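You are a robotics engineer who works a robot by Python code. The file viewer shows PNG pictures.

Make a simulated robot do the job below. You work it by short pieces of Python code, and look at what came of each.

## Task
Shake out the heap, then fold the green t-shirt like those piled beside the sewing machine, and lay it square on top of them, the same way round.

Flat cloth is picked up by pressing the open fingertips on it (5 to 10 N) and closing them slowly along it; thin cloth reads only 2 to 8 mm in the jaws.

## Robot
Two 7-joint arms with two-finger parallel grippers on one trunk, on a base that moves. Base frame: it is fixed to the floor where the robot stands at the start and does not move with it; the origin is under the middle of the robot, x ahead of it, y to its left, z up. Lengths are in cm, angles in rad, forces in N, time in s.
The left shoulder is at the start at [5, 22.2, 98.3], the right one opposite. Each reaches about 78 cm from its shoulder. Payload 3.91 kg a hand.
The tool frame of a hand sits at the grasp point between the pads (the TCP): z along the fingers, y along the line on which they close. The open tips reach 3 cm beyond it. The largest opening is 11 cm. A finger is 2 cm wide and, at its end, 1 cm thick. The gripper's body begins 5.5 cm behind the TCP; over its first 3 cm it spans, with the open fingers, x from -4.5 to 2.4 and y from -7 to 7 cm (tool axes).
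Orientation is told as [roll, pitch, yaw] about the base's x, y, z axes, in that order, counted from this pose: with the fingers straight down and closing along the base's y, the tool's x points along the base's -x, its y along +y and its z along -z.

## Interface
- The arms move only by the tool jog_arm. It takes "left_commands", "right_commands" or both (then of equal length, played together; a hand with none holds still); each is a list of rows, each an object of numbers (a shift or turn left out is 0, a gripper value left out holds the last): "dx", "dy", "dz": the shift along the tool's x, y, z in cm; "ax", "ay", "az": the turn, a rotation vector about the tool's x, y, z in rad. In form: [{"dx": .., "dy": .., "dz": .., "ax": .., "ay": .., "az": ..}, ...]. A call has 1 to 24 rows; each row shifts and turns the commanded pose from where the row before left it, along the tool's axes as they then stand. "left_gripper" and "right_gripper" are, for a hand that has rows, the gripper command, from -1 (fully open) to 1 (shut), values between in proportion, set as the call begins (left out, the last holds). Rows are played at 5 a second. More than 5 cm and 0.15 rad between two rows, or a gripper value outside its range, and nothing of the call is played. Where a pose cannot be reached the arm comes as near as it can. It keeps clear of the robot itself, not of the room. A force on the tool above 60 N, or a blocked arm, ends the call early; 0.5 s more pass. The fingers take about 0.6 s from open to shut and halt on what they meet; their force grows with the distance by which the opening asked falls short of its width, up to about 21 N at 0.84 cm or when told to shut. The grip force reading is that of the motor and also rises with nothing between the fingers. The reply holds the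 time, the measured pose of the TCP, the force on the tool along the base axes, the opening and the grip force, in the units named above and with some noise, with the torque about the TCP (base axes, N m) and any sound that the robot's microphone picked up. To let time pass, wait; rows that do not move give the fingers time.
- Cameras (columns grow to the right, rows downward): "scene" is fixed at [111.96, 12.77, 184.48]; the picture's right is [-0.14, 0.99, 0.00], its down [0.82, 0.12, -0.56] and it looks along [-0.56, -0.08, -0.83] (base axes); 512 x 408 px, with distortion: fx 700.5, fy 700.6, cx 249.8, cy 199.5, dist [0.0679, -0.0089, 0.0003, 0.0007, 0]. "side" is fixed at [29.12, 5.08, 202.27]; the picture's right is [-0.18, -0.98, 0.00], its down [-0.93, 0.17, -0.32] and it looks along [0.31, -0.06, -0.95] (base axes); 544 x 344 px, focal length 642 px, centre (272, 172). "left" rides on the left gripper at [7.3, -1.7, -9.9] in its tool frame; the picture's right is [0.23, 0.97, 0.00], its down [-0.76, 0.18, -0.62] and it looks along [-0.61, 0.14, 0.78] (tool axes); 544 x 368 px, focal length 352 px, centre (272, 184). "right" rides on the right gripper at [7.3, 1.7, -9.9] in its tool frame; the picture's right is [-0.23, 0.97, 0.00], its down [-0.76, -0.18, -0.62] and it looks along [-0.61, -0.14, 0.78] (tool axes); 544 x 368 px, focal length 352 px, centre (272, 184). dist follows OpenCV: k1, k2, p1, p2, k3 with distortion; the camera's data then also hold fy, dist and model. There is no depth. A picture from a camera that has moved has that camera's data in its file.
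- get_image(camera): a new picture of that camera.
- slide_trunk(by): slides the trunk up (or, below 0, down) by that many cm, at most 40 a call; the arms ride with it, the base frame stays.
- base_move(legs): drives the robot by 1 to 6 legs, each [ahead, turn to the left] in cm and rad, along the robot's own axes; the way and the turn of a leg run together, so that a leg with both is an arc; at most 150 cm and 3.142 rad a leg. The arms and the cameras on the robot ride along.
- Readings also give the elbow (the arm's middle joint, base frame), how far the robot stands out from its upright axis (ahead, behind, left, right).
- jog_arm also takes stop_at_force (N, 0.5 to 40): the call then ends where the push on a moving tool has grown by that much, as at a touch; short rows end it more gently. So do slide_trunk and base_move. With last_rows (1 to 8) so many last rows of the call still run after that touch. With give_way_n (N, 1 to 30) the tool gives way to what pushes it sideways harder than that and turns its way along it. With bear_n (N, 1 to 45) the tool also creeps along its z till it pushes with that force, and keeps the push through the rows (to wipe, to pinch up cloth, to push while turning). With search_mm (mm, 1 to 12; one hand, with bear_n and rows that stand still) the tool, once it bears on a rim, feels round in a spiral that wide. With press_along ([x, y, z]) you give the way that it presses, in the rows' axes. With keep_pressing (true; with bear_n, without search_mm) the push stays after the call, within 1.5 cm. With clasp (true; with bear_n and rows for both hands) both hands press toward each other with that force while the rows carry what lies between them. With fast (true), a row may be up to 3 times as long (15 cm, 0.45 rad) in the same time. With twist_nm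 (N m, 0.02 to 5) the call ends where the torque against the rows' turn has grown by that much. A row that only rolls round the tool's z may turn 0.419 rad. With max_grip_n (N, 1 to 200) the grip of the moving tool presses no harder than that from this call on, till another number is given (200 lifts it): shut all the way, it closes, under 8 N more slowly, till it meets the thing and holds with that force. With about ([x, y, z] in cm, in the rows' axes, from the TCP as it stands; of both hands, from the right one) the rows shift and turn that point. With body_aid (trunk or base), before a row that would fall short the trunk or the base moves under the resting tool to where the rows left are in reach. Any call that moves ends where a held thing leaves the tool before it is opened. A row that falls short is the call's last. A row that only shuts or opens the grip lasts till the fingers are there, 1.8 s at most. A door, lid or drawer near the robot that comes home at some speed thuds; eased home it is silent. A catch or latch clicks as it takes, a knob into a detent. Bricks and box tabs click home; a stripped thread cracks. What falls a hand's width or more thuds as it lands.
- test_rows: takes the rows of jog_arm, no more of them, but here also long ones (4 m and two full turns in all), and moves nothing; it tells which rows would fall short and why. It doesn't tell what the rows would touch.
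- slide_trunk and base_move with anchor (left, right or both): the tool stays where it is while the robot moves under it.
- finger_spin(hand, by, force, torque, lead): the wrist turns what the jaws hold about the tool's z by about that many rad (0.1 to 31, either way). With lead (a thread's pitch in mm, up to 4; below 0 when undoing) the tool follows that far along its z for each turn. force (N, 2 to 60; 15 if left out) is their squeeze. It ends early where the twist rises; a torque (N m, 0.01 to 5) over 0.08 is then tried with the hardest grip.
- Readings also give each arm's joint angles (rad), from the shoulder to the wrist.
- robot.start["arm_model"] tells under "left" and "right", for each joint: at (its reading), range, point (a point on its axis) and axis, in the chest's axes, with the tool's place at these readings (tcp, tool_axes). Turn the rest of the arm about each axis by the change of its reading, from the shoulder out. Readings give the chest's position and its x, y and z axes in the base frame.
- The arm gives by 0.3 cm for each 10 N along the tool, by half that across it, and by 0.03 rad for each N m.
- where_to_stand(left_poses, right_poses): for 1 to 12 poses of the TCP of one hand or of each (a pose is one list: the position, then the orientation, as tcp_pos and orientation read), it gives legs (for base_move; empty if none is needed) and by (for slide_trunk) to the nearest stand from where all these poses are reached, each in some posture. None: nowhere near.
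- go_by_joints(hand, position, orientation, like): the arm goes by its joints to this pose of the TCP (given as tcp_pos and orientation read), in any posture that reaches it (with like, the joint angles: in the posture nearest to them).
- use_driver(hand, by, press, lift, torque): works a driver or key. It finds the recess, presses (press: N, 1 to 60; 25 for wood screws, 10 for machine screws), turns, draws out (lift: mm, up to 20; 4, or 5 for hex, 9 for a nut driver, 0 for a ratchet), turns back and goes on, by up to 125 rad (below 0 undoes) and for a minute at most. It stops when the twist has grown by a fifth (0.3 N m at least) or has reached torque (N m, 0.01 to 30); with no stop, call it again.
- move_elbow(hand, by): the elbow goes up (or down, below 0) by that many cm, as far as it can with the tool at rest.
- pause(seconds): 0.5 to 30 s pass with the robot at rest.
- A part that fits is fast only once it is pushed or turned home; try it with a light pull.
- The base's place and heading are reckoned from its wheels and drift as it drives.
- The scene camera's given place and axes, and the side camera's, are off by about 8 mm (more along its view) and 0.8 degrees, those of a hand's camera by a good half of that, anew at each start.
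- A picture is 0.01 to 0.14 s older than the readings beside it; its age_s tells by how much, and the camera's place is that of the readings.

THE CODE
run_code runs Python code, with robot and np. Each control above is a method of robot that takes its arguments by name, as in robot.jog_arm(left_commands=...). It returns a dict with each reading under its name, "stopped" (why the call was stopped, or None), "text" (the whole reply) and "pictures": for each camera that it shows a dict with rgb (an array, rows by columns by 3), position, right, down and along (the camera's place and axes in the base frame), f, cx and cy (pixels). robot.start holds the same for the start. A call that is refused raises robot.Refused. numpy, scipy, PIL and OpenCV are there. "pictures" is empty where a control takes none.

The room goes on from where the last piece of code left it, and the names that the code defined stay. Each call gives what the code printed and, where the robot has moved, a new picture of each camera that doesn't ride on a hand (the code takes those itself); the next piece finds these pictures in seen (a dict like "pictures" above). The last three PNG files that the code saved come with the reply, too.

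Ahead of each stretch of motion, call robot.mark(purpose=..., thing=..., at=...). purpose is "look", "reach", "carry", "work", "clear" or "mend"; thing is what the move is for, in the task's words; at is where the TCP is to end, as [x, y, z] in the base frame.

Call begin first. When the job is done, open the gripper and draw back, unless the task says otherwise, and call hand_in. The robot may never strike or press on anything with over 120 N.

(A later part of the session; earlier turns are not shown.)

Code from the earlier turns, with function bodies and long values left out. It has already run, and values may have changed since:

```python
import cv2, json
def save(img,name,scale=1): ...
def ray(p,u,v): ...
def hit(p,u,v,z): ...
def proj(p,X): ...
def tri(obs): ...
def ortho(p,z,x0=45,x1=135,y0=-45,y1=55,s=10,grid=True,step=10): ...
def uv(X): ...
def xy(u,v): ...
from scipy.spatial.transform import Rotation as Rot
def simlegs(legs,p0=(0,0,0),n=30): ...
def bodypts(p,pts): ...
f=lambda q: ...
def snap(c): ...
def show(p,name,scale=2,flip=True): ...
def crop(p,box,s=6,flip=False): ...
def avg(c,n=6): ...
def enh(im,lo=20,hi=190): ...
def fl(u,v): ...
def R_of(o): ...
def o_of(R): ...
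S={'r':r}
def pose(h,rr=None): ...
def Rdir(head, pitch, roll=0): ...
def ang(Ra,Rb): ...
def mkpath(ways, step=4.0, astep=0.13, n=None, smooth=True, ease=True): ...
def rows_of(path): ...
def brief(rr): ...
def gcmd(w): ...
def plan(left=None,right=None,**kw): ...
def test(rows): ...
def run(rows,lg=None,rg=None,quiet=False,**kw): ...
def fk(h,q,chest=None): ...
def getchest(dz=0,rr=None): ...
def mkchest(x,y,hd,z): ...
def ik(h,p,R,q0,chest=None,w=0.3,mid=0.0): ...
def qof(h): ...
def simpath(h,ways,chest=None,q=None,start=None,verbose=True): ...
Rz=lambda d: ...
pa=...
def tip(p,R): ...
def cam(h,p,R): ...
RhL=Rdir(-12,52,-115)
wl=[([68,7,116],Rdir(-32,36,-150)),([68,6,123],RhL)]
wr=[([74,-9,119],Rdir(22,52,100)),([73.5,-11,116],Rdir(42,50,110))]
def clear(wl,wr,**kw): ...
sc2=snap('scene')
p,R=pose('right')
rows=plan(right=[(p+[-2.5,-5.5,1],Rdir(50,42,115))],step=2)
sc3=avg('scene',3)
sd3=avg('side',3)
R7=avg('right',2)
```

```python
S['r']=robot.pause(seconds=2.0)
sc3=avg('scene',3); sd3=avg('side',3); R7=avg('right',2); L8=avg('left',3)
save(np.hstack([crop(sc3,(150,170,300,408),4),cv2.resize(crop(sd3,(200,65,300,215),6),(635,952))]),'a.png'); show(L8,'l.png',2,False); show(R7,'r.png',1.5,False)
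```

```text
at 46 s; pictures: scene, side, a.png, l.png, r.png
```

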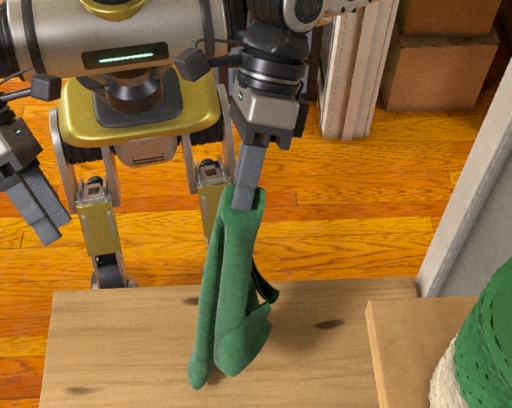

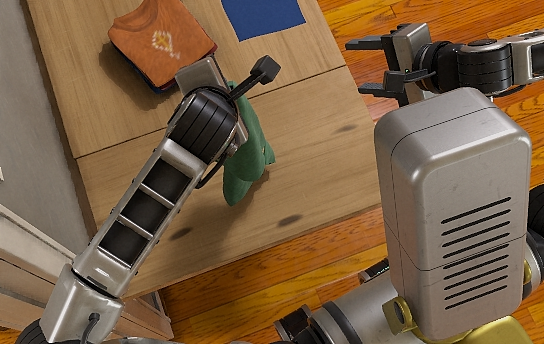

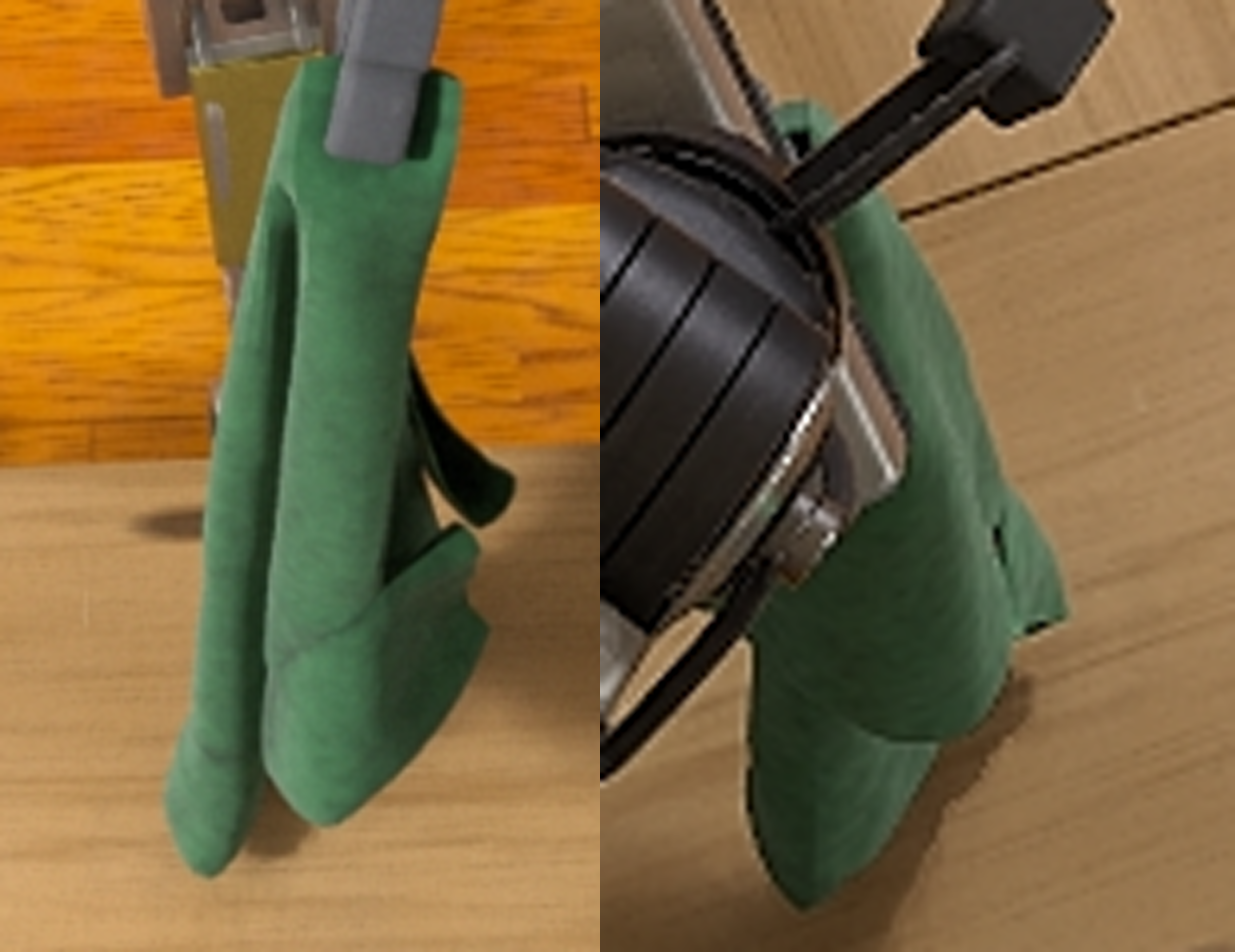

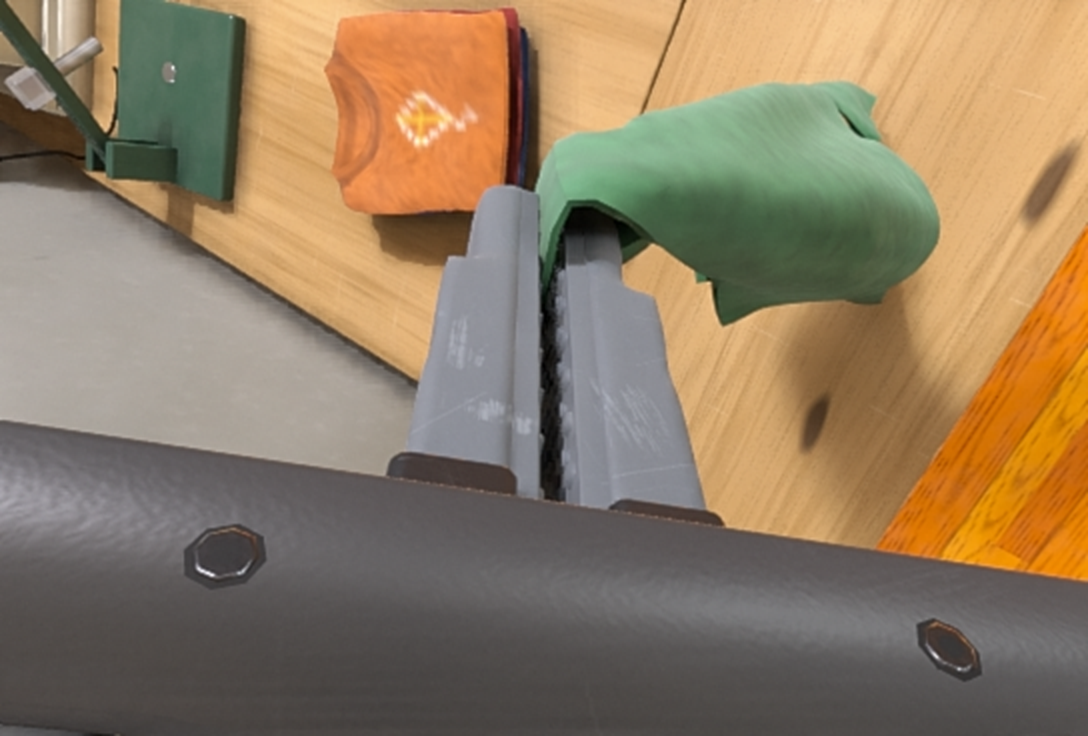

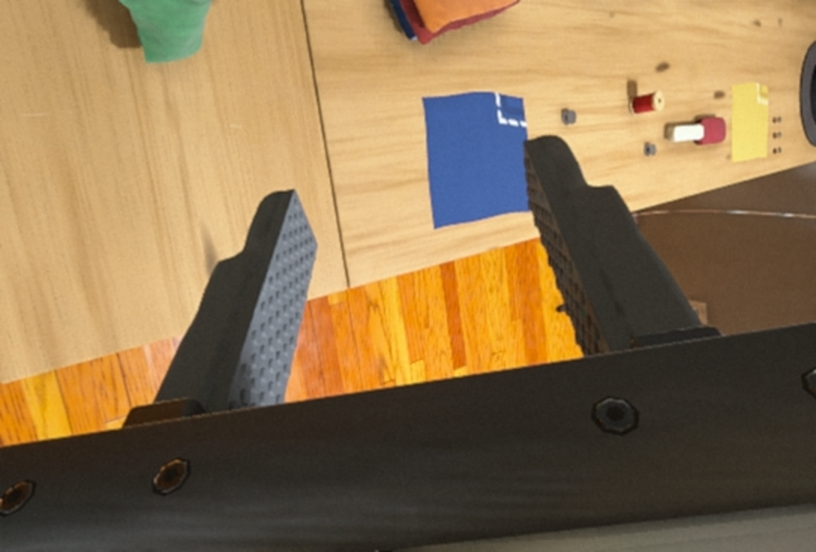

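```python
scp={'dark':(272,302),'dark2':(279,292),'s1':(270,303),'s2':(272,327),'low1':(202,389),'low2':(232,376)}
sdp={'tip':(232,208),'round':(250,182),'rt':(274,162),'rt2':(266,165)}
lp={'a':(362,162),'b':(440,151),'c':(469,110),'d':(437,50),'e':(349,140)}
p0=tip(*pose('left'))
for n1,(c1,d1),n2,(c2,d2) in [('sc',(sc3,scp),'sd',(sd3,sdp)),('sc',(sc3,scp),'L',(L8,lp)),('sd',(sd3,sdp),'L',(L8,lp))]:
    for k1,a in d1.items():
        for k2,b in d2.items():
            X,e=tri([(c1,*a),(c2,*b)])
            if e[0]<1.0 and 75<X[2]<125: print(n1,k1,n2,k2,X,e,'dist',round(np.linalg.norm(X-p0),1))
```

```text
sc dark L a [69.25 10.2  97.49] [0.66, 0.66] dist 24.3
sc dark L b [63.3   8.24 83.77] [0.96, 0.96] dist 38.2
sc dark L e [70.87  9.46 99.83] [0.28, 0.28] dist 22.0
sc dark2 L a [68.77 10.41 99.04] [0.03, 0.03] dist 22.9
sc dark2 L e [ 70.36   9.67 101.43] [0.91, 0.91] dist 20.4
sc s1 L a [69.33 10.08 97.43] [0.81, 0.81] dist 24.4
sc s1 L b [63.35  8.11 83.55] [0.78, 0.78] dist 38.4
sc s1 L e [70.94  9.34 99.73] [0.13, 0.13] dist 22.1
sc s2 L e [72.01 10.2  94.95] [0.21, 0.21] dist 27.0
sd tip L b [63.4   7.2  81.23] [0.49, 0.49] dist 40.6
sd round L c [64.26  2.01 92.14] [0.62, 0.62] dist 29.9
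sd rt L d [72.65 -2.99 76.73] [0.36, 0.36] dist 45.7
sd rt2 L c [ 64.06   0.48 101.13] [0.8, 0.8] dist 21.6
sd rt2 L d [72.87 -2.2  75.16] [0.52, 0.52] dist 47.1
at 46 s; pictures: none, as the robot has not moved
```

```python
wl=[([72,5,123.5],Rdir(-14,62,-170)),([76,3,124],Rdir(-15,68,-230)),([77,2,124],Rdir(-15,68,-285))]
wr=[([69,-17,113],Rdir(52,36,135)),([68,-16,108],Rdir(52,28,160)),([68,-14,103],Rdir(52,22,180))]
simpath('left',wl); simpath('right',wr)
rows=plan(left=wl,right=wr,step=3,astep=.145); t=test(rows)
```

```text
left [ 72.    5.  123.5] err 0.0 0.00 q [ 2.53  0.54 -1.96  1.61 -0.96  1.27  0.22] elbow [ 39.62  22.6  134.61] uv [-12.43  54.46]
   left [ 76   3 124] err 0.0 0.00 q [ 2.54  0.29 -2.11  1.31 -0.74  1.31  1.09] elbow [ 43.27  16.67 136.65] uv [-9.89 47.98]
   left [ 77   2 124] err 0.0 0.00 q [ 2.61  0.18 -2.29  1.26 -0.55  1.25  1.95] elbow [ 43.1   13.38 138.2 ] uv [-10.64  44.77]
   right [ 69 -17 113] err 1.1 0.05 q [ 2.38  1.06 -1.82  2.48 -1.7   0.97  0.24] elbow [ 63.23 -57.23 124.68] uv [ -3.33 -28.29]
   right [ 68 -16 108] err 3.9 0.16 q [ 2.32  1.   -2.03  2.48 -2.01  0.77  0.82] elbow [ 64.66 -55.72 124.72] uv [ -1.66 -27.05]
   right [ 68 -14 103] err 5.0 0.17 q [ 1.94  0.94 -2.09  2.48 -2.82  0.75  1.58] elbow [ 68.58 -53.27 119.3 ] uv [  2.63 -25.34]
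22 rows: right hand would fall short: row 7, 8, 9, 10, 11, 12, 13, 14, 15, 16, 17, 18, 19, 20, 21 (row 7: joint 4 at its end (1 is at the shoulder); short by 0.6 cm and 0.035 rad; the last pose is in reach with the trunk moved by -20.0 cm; with body_aid the robot looks for a place from which the rows are in reach)
at 46 s; pictures: scene, side
```

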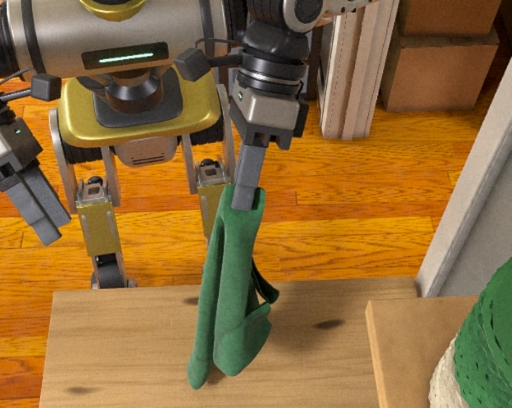

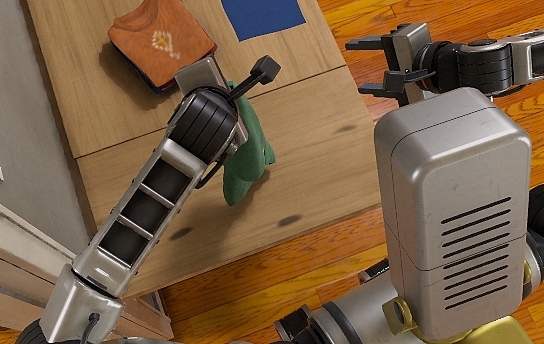

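```python
robot.mark(purpose="work",thing="green t-shirt: turn its free hem corner toward the right hand",at=[77,3,124])
wl=[([72,5.5,123.5],Rdir(-14,62,-170)),([76,4,124],Rdir(-15,68,-230)),([77,3,124],Rdir(-15,68,-285))]
rows=plan(left=wl,step=3,astep=.135); t=test(rows)
r=run(rows)
S['r']=robot.pause(seconds=2.0)
sc3=avg('scene',2); sd3=avg('side',2); R7=avg('right',2); L8=avg('left',2)
save(np.hstack([crop(sc3,(120,208,320,408),4),crop(sd3,(170,0,370,200),4)]),'a.png'); show(L8,'l.png',2,False); show(R7,'r.png',1.5,False)
```

```text
23 rows: every row is in reach
t 50.8 stopped: None
  left [77.08, 2.95, 123.93] [0.367, -0.096, -1.592] F [-2.9, -1.3, -0.7] w 0.28 21.2 elbow [43.9, 15.5, 136.8] uv [-9.48 46.72] q [2.539, 0.244, -2.162, 1.251, -0.686, 1.307, 2.0]
  right [70.96, -16.4, 116.99] [0.782, 0.312, -1.005] F [4.5, -0.6, -0.3] w 6.02 0.1 elbow [63.3, -55.7, 126.9] uv [ -2.99 -26.79] q [2.435, 0.979, -1.768, 2.344, -1.517, 1.08, -0.183]
at 53 s; pictures: scene, side, a.png, l.png, r.png
```

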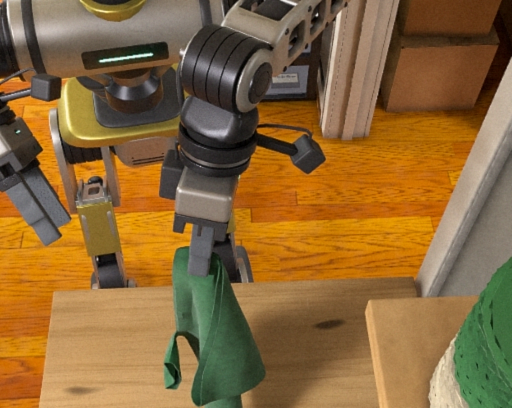

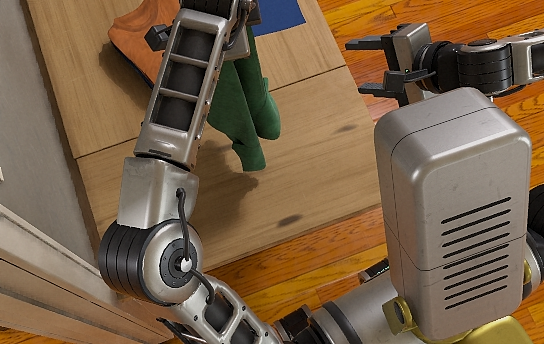

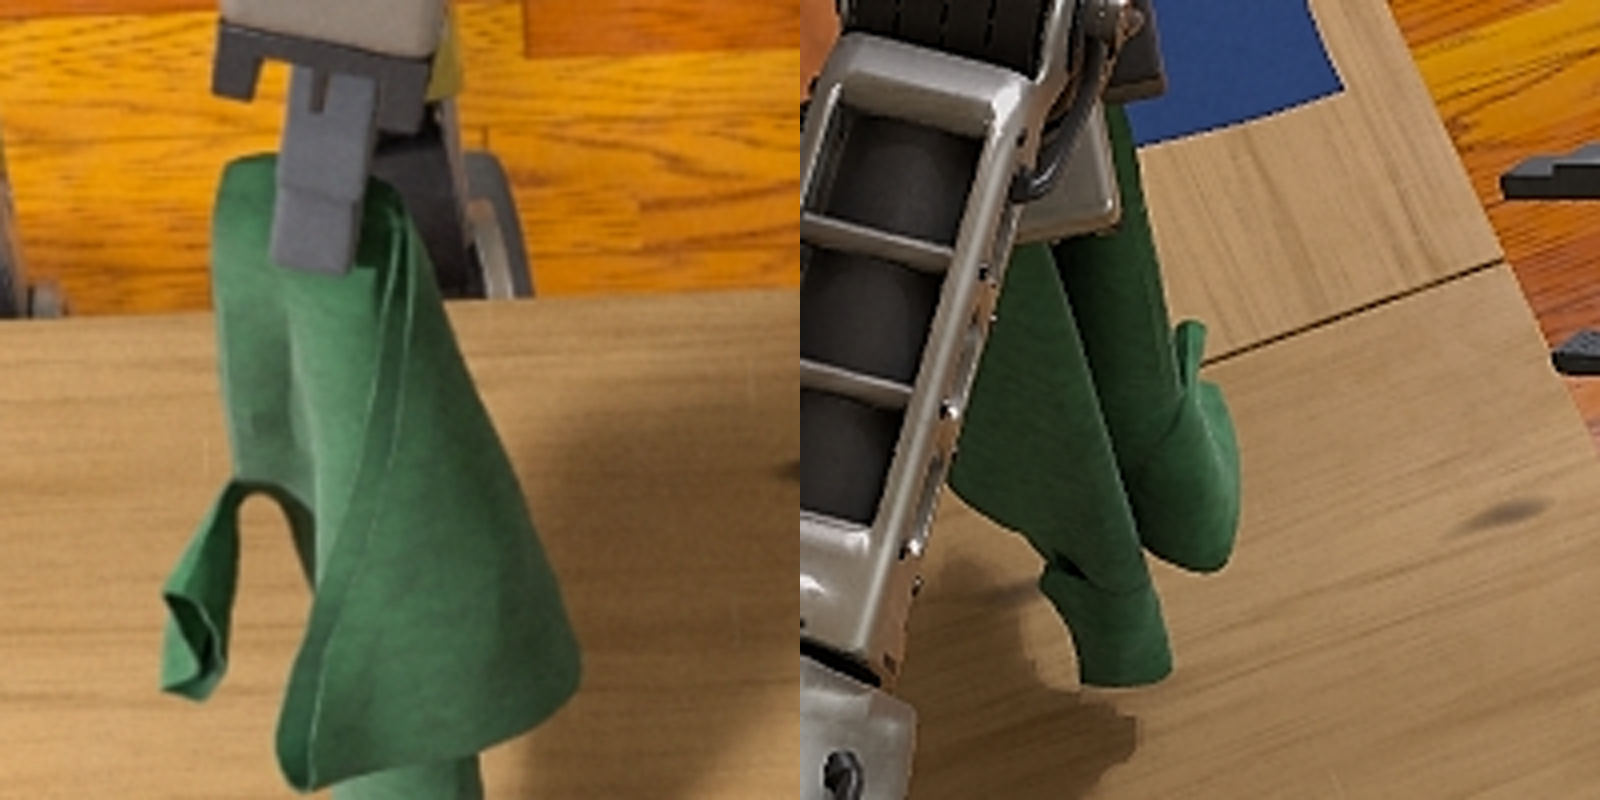

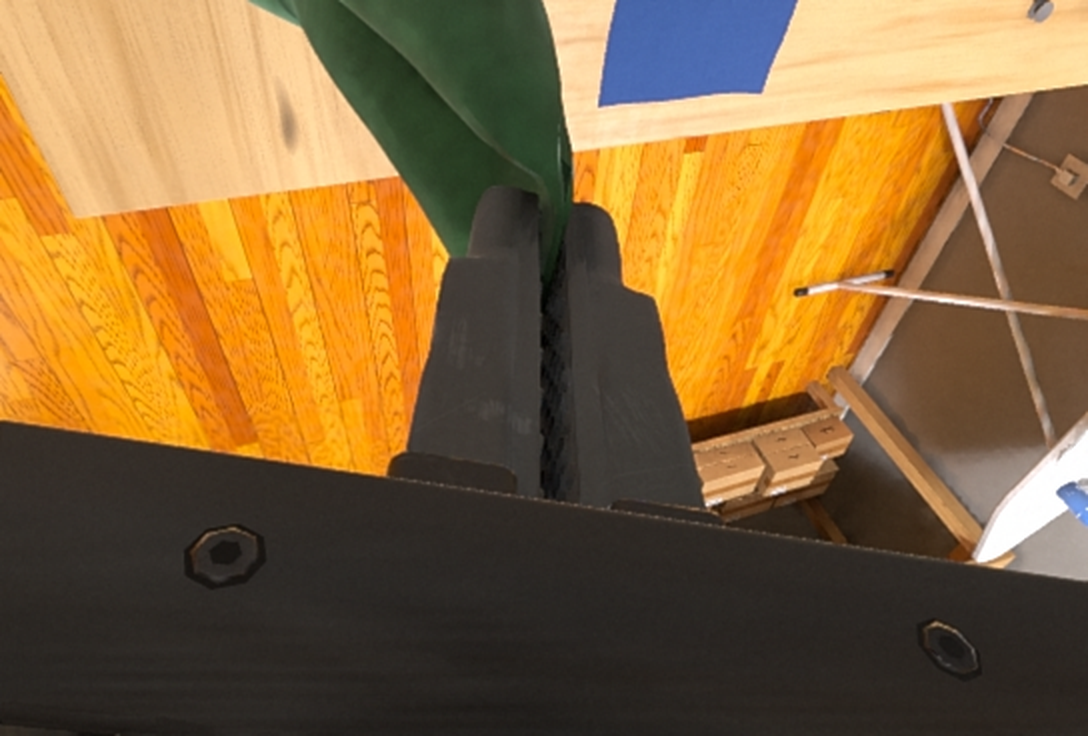

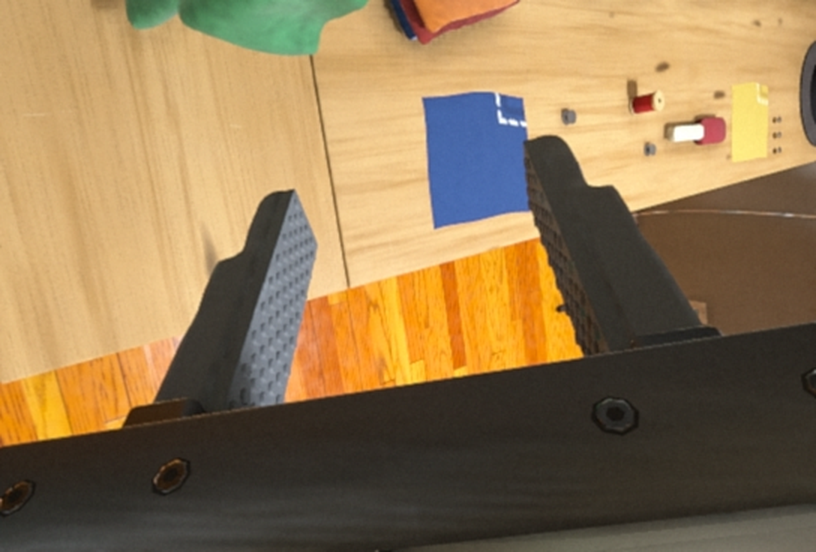

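```python
p0=tip(*pose('left'))
o,d=ray(sc3,196,405)
for z in (96,98,100,102,104):
    X=o+d*(z-o[2])/d[2]; print(X,round(np.linalg.norm(X-p0),1),proj(sd3,X))
print('sleeve',tri([(sc3,170,388),(sd3,268,80)]),tri([(sc3,162,363),(sd3,268,80)]))
Ae=hit(sc3,196,405,100)+[-.2,.5,0]
RaR=Rdir(88,15,180)
gA=Ae+[0,3,1.7]-3*RaR[:,2]
wr=[([78,-15,110],Rdir(70,28,150)),(gA-7*RaR[:,2],RaR)]
simpath('right',wr+[(gA,RaR)]); rows=plan(right=wr,step=3.5); t=test(rows)
```

```text
[84.46  1.84 96.  ] 27.0 [234.9   72.44]
[85.08  2.09 98.  ] 25.2 [232.39  64.51]
[ 85.71   2.34 100.  ] 23.5 [229.82  56.34]
[ 86.33   2.59 102.  ] 21.9 [227.16  47.93]
[ 86.95   2.83 104.  ] 20.3 [224.42  39.25]
sleeve (array([82.39, -3.05, 94.62]), [0.94, 0.94]) (array([80.59, -3.42, 98.45]), [0.25, 0.25])
   right [ 78 -15 110] err 0.0 0.00 q [ 2.05  1.17 -1.9   2.22 -1.62  0.49 -0.22] elbow [ 64.34 -58.53 119.  ] uv [ -2.47 -29.76]
   right [ 85.17  -3.81 104.29] err 0.0 0.00 q [ 1.35  0.76 -1.39  1.61 -0.85  0.46 -0.92] elbow [ 71.54 -47.94 108.67] uv [  6.49 -20.61]
   right [ 85.4    2.94 102.48] err 0.0 0.00 q [ 1.36  0.54 -1.44  1.44 -0.89  0.4  -0.91] elbow [ 73.02 -41.77 107.91] uv [  9.04 -14.8 ]
10 rows: every row is in reach
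at 56 s; pictures: scene, side
```

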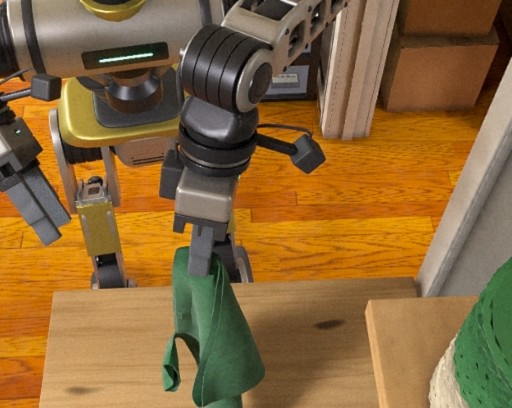

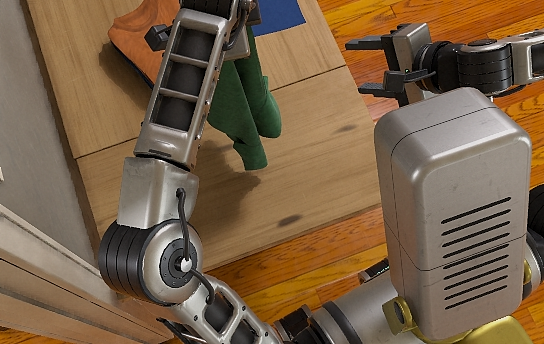

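```python
robot.mark(purpose="reach",thing="second hem corner of the green t-shirt",at=gA.round(1).tolist())
wr=[([79,-15,110],Rdir(70,28,150)),(gA-8*RaR[:,2],RaR)]
r=run(plan(right=wr,step=3.5),rg=gcmd(5))
sc3=avg('scene',2); sd3=avg('side',2); R8=avg('right',2)
save(np.hstack([crop(sc3,(80,208,280,408),4),crop(sd3,(170,0,370,200),4)]),'a.png'); show(R8,'r.png',2,False)
```

```text
t 58.4 stopped: None
  left [77.05, 2.98, 123.97] [0.367, -0.094, -1.593] F [-2.4, -0.9, -0.8] w 0.28 20.8 elbow [43.9, 15.5, 136.8] uv [-9.48 46.72] q [2.541, 0.244, -2.162, 1.25, -0.686, 1.307, 1.997]
  right [85.11, -4.68, 104.64] [-0.007, 1.313, -1.611] F [0.0, -2.3, -1.5] w 5.04 0.1 elbow [71.4, -48.7, 109.9] uv [  6.22 -21.34] q [1.407, 0.789, -1.466, 1.625, -0.735, 0.445, -0.998]
at 58 s; pictures: scene, side, a.png, r.png
```

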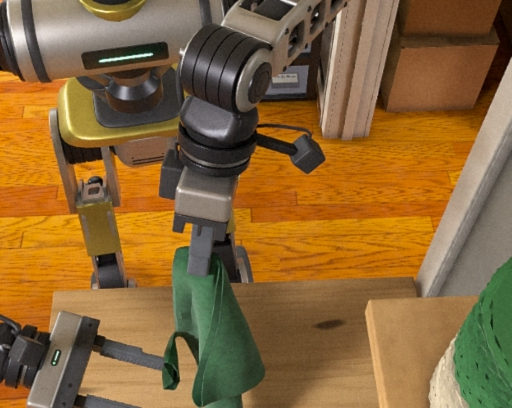

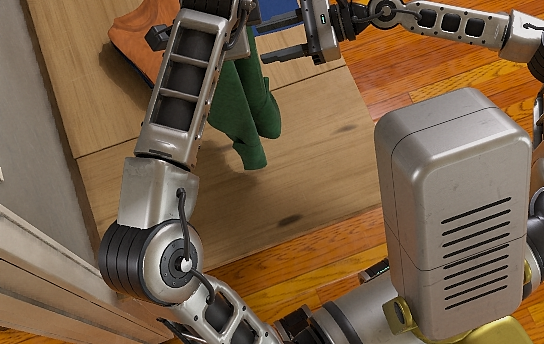

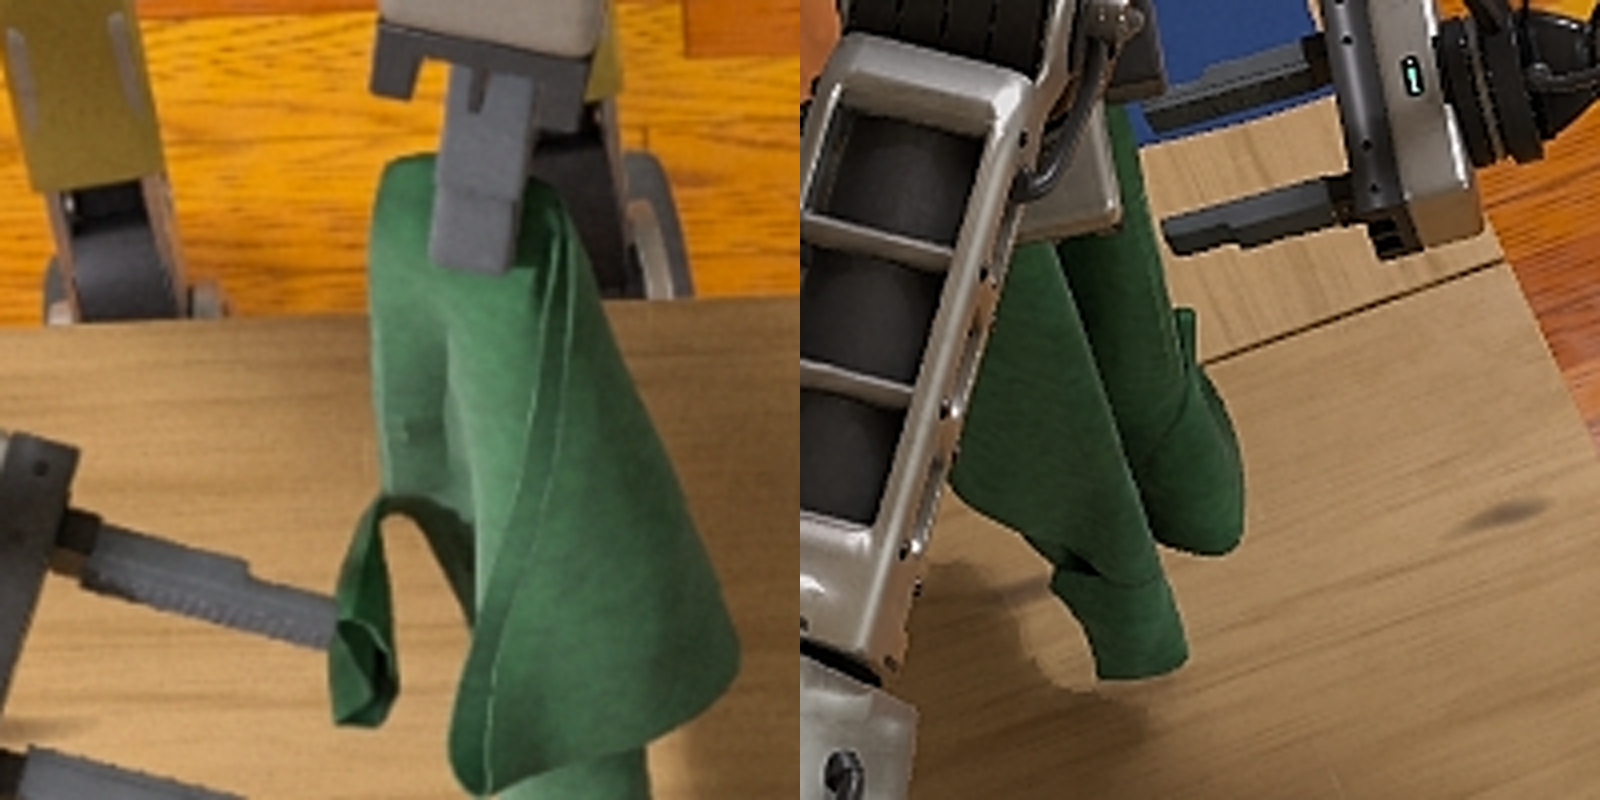

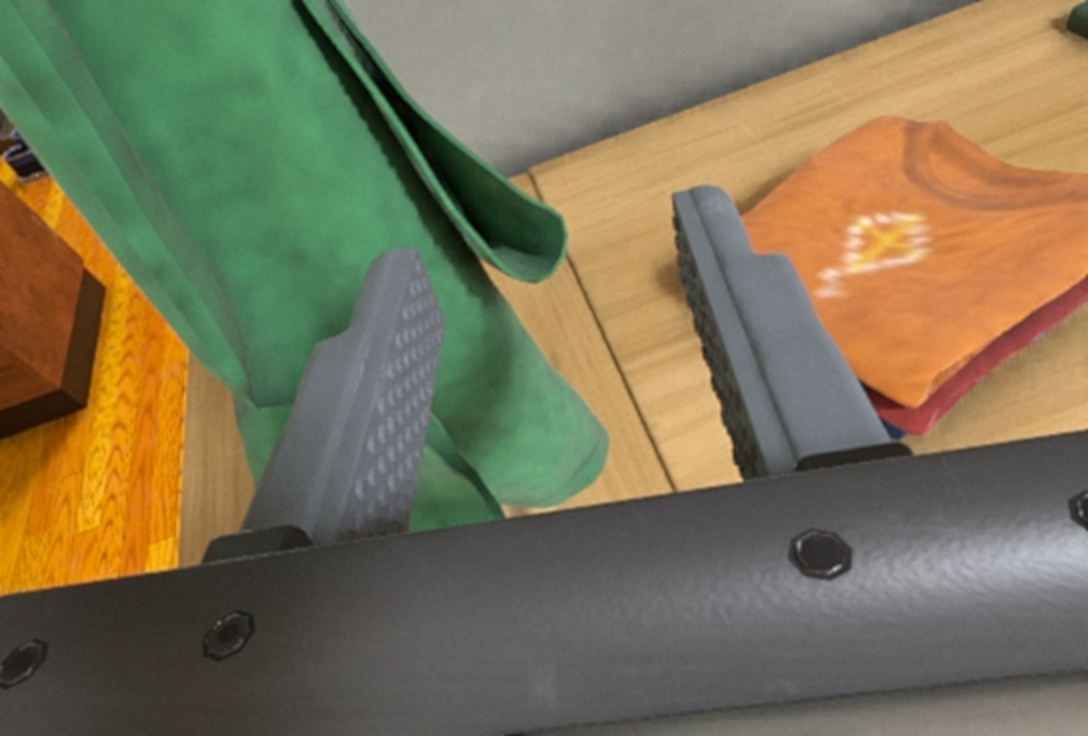

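```python
p,R=pose('right')
print([proj(sc3,p+R@[x,-3,3]) for x in (1,-1)])
A3,e=tri([(sc3,199,406),(R8,273,138)]);print(A3,e,np.linalg.norm(A3-tip(*pose('left'))))
# hem edges: near ply and far ply
for a,b in [((193,392),(240,125)),((199,365),(205,70)),((203,390),(282,110)),((204,365),(215,60))]: print(tri([(sc3,*a),(R8,*b)]))
def epi(pa,u,v,pb,zs): 
    return [proj(pb,hit(pa,u,v,z)).round(0) for z in zs]
im=R8['rgb'].copy()
for (u,v),c in [((199,406),(255,0,0)),((192.5,392),(255,255,0)),((199,365),(0,0,255)),((203,390),(255,0,255)),((204,365),(0,255,255))]:
    for z in range(96,110):
        q=proj(R8,hit(sc3,u,v,z)); cv2.circle(im,(int(q[0]),int(q[1])),1 if z%2 else 2,c,-1)
save(im,'r.png',2)
```

```text
[array([167.8 , 358.15]), array([165.23, 363.47])]
[85.01  2.64 98.94] [0.42, 0.42] 24.27719802744129
(array([ 83.88,   1.84, 101.21]), [0.68, 0.68])
(array([ 82.54,   2.39, 104.84]), [0.01, 0.01])
(array([ 84.92,   2.87, 101.22]), [0.71, 0.71])
(array([ 82.78,   3.  , 104.94]), [0.29, 0.29])
at 58 s; pictures: r.png
```

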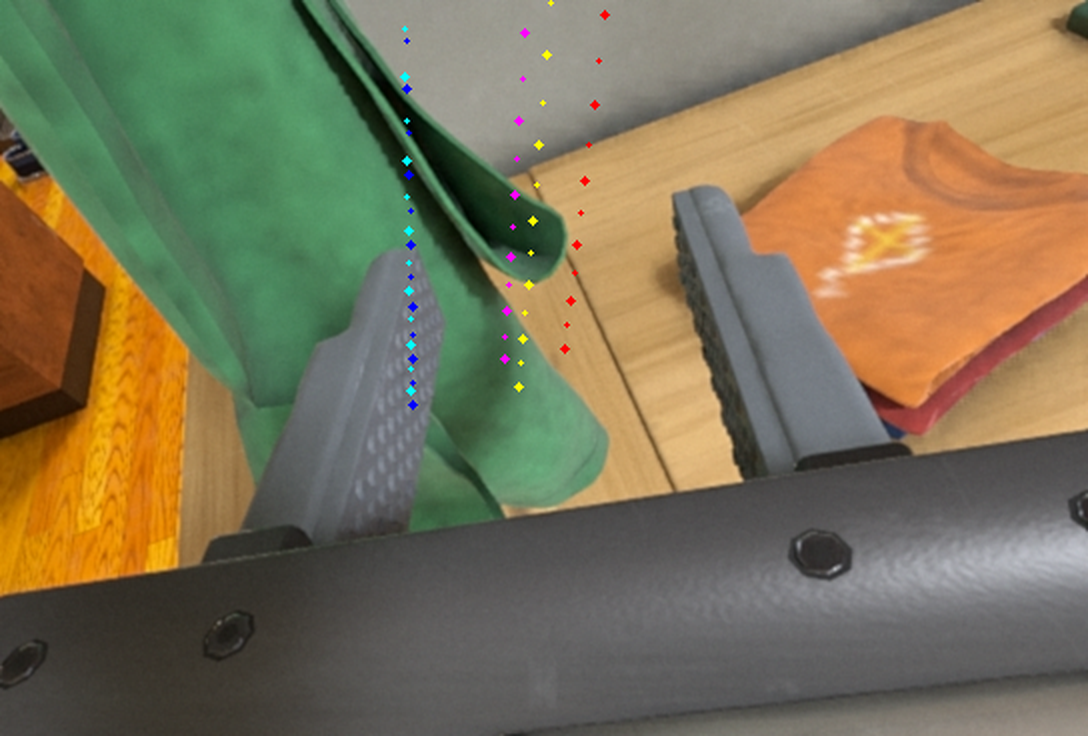

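```python
RaR=Rdir(98,14,162)
C=np.array([83.9,5.3,100.9])
gA=C-3*RaR[:,2]
r=run(plan(right=[(gA-3.8*RaR[:,2]+[.3,0,0],RaR),(gA,RaR)],step=1.6),rg=gcmd(3.8))
R9=snap('right'); sc3=snap('scene'); show(R9,'r.png',2,False)
```

```text
t 60.2 stopped: None
  left [77.05, 3.0, 123.96] [0.367, -0.094, -1.593] F [-2.3, -0.9, -0.6] w 0.28 21.3 elbow [43.91, 15.6, 136.9] uv [-9.45 46.81] q [2.539, 0.246, -2.162, 1.253, -0.688, 1.306, 1.998]
  right [84.3, 2.45, 101.65] [0.887, 1.175, -0.501] F [0.8, -0.6, -2.4] w 3.81 0.1 elbow [72.7, -40.9, 105.9] uv [  8.88 -13.89] q [1.272, 0.506, -1.323, 1.325, -0.735, 0.651, -1.491]
at 60 s; pictures: scene, side, r.png
```

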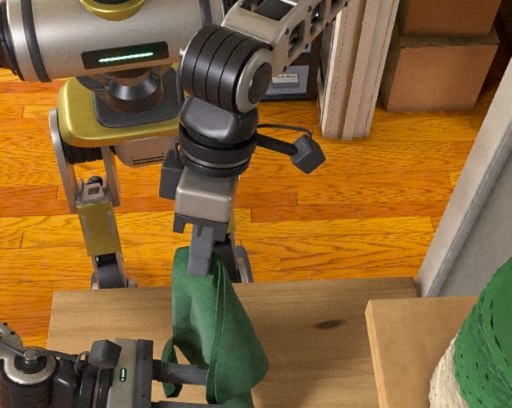

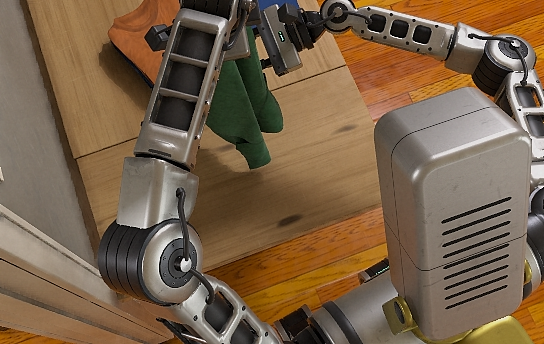

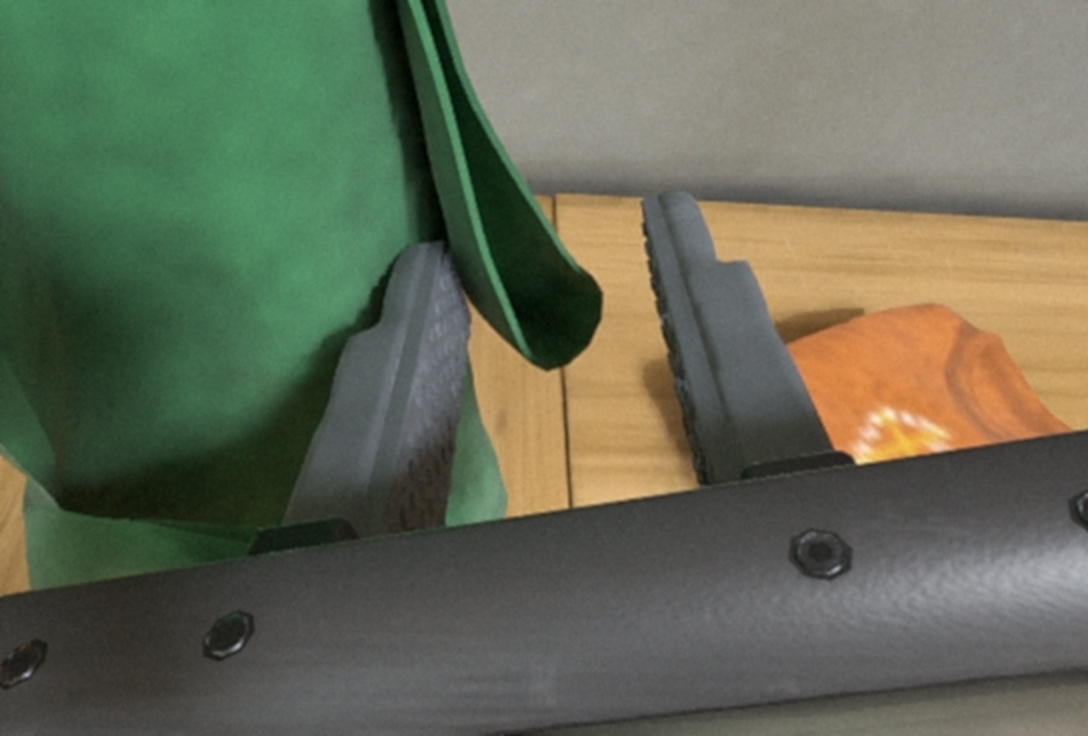

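```python
sc3=avg('scene',4); R9=avg('right',2)
p,R=pose('right')
im=crop(sc3,(150,328,280,408),8)
for y in (2.4,-2.4):
  for x in (1,-1):
    for z in (0,3):
        q=(proj(sc3,p+R@[x,y,z])-[150,328]+.5)*8; cv2.circle(im,(int(q[0]),int(q[1])),4,(255,0,0),-1)
o,d=ray(R9,280,178)
for t_ in np.arange(11,18):
    X=o+d*t_; q=(proj(sc3,X)-[150,328]+.5)*8; cv2.circle(im,(int(q[0]),int(q[1])),3,(255,255,0),-1); print(t_,R.T@(X-p),proj(sc3,X),np.linalg.norm(X-tip(*pose('left'))))
save(im,'a.png'); show(R9,'r.png',1.5,False)
```

```text
11 [ 0.72  0.44 -1.16] [189.83 387.64] 20.586967425849902
12 [ 0.12  0.33 -0.37] [195.44 390.5 ] 21.290654924406077
13 [-0.47  0.21  0.42] [200.97 393.32] 22.017282902921252
14 [-1.07  0.1   1.22] [206.42 396.11] 22.76465474687459
15 [-1.67 -0.02  2.01] [211.8  398.86] 23.530793974312278
16 [-2.27 -0.14  2.8 ] [217.1  401.57] 24.313926552053715
17 [-2.87 -0.25  3.59] [222.33 404.25] 25.112462716663106
at 62 s; pictures: a.png, r.png
```

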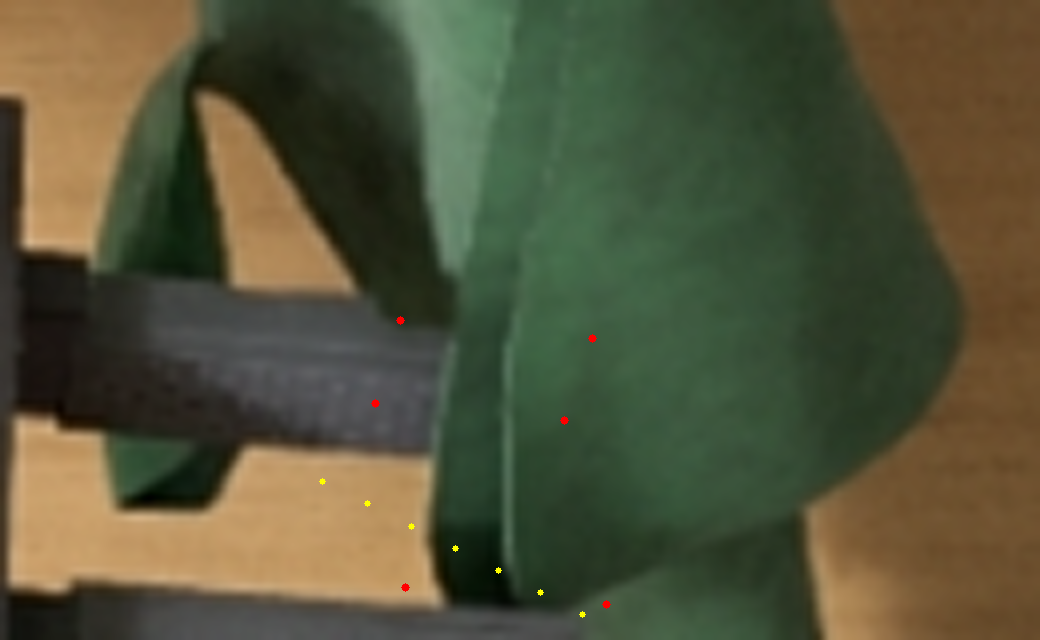

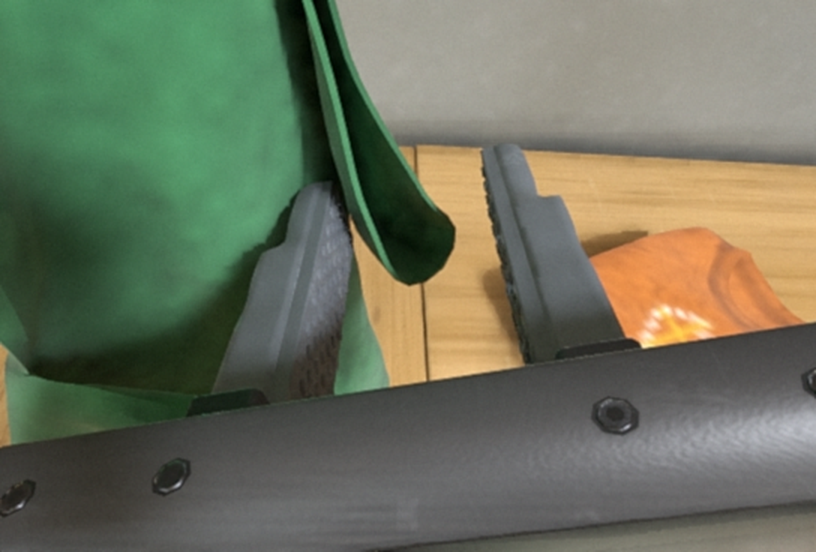

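```python
p,R=pose('right')
Rn=Rz(8)@R
r=run(plan(right=[(p+R@[-0.1,-0.1,1.5],Rn)],step=0.8),quiet=True)
Ra_=snap('right')
r=run({'right':[{},{},{},{}]},rg=1)
Rb_=snap('right'); save(np.vstack([Ra_['rgb'],Rb_['rgb']]),'r.png',1.6)
```

```text
t 63.6 stopped: None
  left [77.05, 3.0, 123.96] [0.367, -0.096, -1.593] F [-1.4, -1.5, -0.8] w 0.28 21.2 elbow [43.91, 15.6, 136.9] uv [-9.45 46.81] q [2.539, 0.246, -2.162, 1.253, -0.688, 1.306, 1.998]
  right [84.03, 3.85, 101.1] [0.887, 1.175, -0.365] F [1.1, -1.6, -1.0] w 0.28 21.1 elbow [72.7, -37.6, 105.4] uv [  9.46 -10.64] q [1.262, 0.394, -1.274, 1.138, -0.689, 0.857, -1.618]
at 64 s; pictures: scene, side, r.png
```

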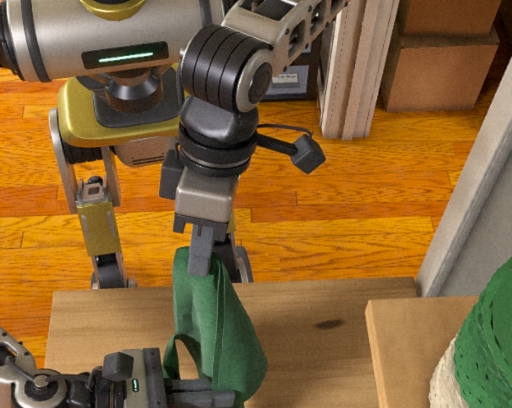

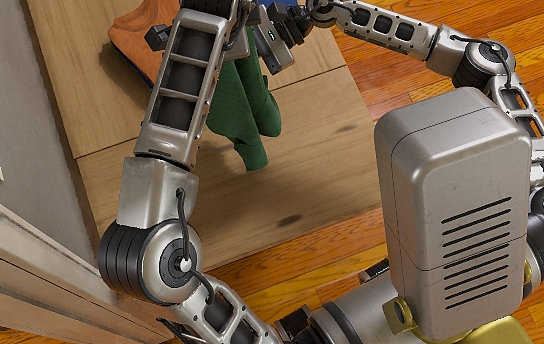

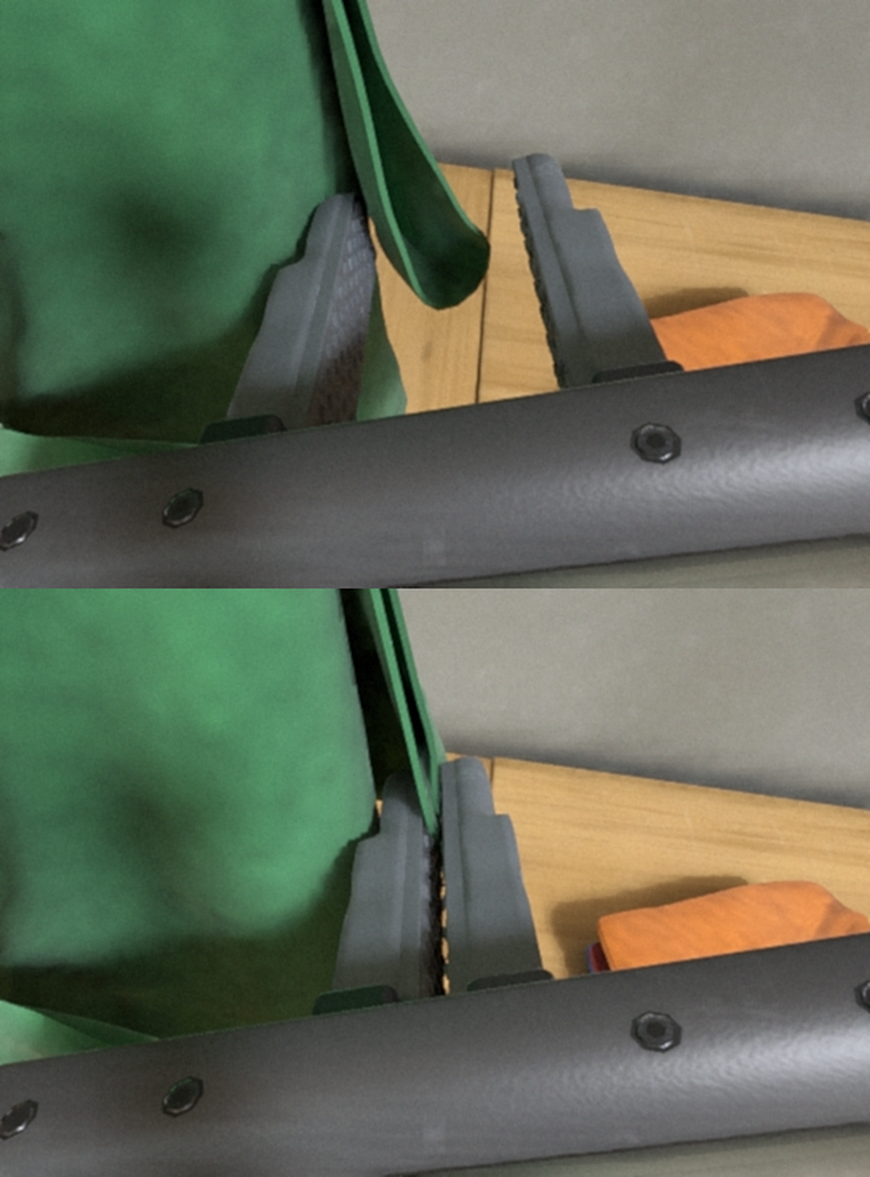

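```python
def Ry_(d): return Rot.from_euler('y',d,degrees=True).as_matrix()
def hd2(a): return np.array([np.cos(np.radians(a)),np.sin(np.radians(a)),0])
def tcp_from_tip(t,R): return np.array(t,float)-2*R[:,2]
def hold(c,head,pitch,sep,tilt=14):
    l=hd2(head+90)
    RL=Rdir(head,pitch,-90)@Ry_(tilt); RR=Rdir(head,pitch,90)@Ry_(tilt)
    return (tcp_from_tip(np.array(c)+l*sep/2,RL),RL),(tcp_from_tip(np.array(c)-l*sep/2,RR),RR)
HL,HR=hold([72,-1,118],27,62,21)
def unit(v): v=np.array(v,float); return v/np.linalg.norm(v)
tl1=np.array([75.5,4.5,121.5]); tl2=np.array([71.5,7,120]); 
RL1=Rdir(-12,67,-232); RL2=Rdir(-5,64,-178)
RR1=Rdir(92,24,150); RR2=Rdir(75,40,135)
wl=[(tcp_from_tip(tl1,RL1),RL1),(tcp_from_tip(tl2,RL2),RL2),HL]
wr=[(tcp_from_tip(tl1+21*unit([.42,-.25,-.87]),RR1),RR1),(tcp_from_tip(tl2+20.8*unit([.48,-.68,-.55]),RR2),RR2),HR]
clear(wl,wr,step=3,astep=.14); simpath('left',wl); simpath('right',wr)
rows=plan(left=wl,right=wr,step=3,astep=.14); t=test(rows)
```

```text
tips [22.4 22.3 22.1 21.8 21.5 21.3 21.1 21.  20.9 20.9 20.8 20.8 20.8 20.8
 20.7 20.7 20.7 20.8 20.8 20.9 21.  21. ]
cams [29.2 29.2 29.3 29.2 29.2 29.1 28.9 28.7 28.1 27.5 26.7 25.8 24.7 23.3
 21.7 20.1 18.5 16.9 15.5 14.1 13.  12.6]
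   left [ 74.74   4.66 123.34] err 0.0 0.00 q [ 2.51  0.39 -2.03  1.42 -0.86  1.32  1.24] elbow [ 42.35  19.43 135.64] uv [-10.31  50.86]
   left [ 70.63   7.08 121.8 ] err 0.0 0.00 q [ 2.52  0.6  -1.95  1.69 -1.05  1.32  0.55] elbow [ 38.94  23.95 133.81] uv [-12.86  55.91]
   left [ 66.2    8.37 119.71] err 0.0 0.00 q [ 2.5   0.8  -1.85  1.98 -1.22  1.32 -0.34] elbow [ 35.55  27.83 130.84] uv [-15.52  60.33]
   right [ 84.4   -2.59 104.  ] err 0.0 0.00 q [ 1.46  0.69 -1.47  1.55 -0.95  0.6  -1.31] elbow [ 72.5  -45.94 110.99] uv [  7.79 -18.82]
   right [ 81.11  -8.66 109.82] err 0.0 0.00 q [ 1.9   0.85 -1.7   1.89 -1.4   0.75 -0.68] elbow [ 69.95 -50.56 120.11] uv [  4.47 -22.92]
   right [ 76.17 -11.2  119.71] err 0.0 0.00 q [ 2.27  0.67 -1.66  1.81 -1.24  1.31 -0.58] elbow [ 67.49 -47.09 129.07] uv [  2.66 -19.07]
21 rows: every row is in reach
at 65 s; pictures: scene, side
```

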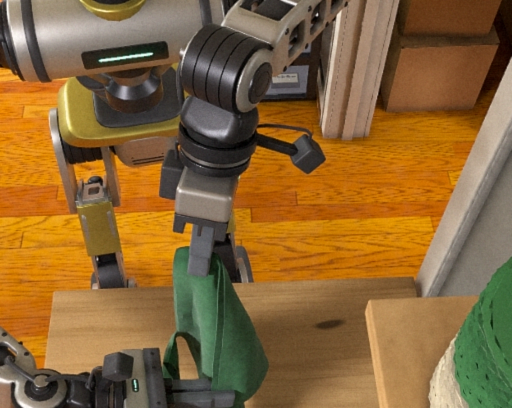

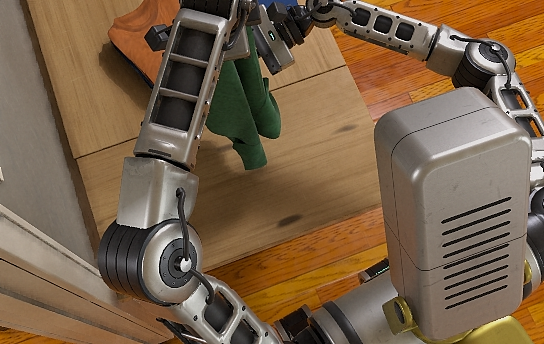

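```python
robot.mark(purpose="work",thing="green t-shirt: spread it between both hands",at=[72,-1,120])
r=run(rows)
sc3=avg('scene',2); sd3=avg('side',2); R8=snap('right'); L8=snap('left')
save(np.hstack([crop(sc3,(30,130,330,408),3),crop(sd3,(140,0,380,278),3)]),'a.png'); save(np.vstack([L8['rgb'],R8['rgb']]),'r.png',1.4)
```

```text
t 69.7 stopped: None
  left [66.23, 8.39, 119.7] [-0.503, 0.216, 1.927] F [-1.4, -2.0, 0.6] w 0.28 21.3 elbow [35.5, 27.8, 130.8] uv [-15.57  60.31] q [2.506, 0.798, -1.857, 1.976, -1.215, 1.316, -0.339]
  right [76.14, -11.25, 119.68] [0.504, 0.218, -0.981] F [0.2, -0.3, -0.4] w 0.28 21.0 elbow [67.0, -47.3, 129.5] uv [  2.14 -19.18] q [2.3, 0.668, -1.696, 1.813, -1.218, 1.285, -0.585]
at 70 s; pictures: scene, side, a.png, r.png
```

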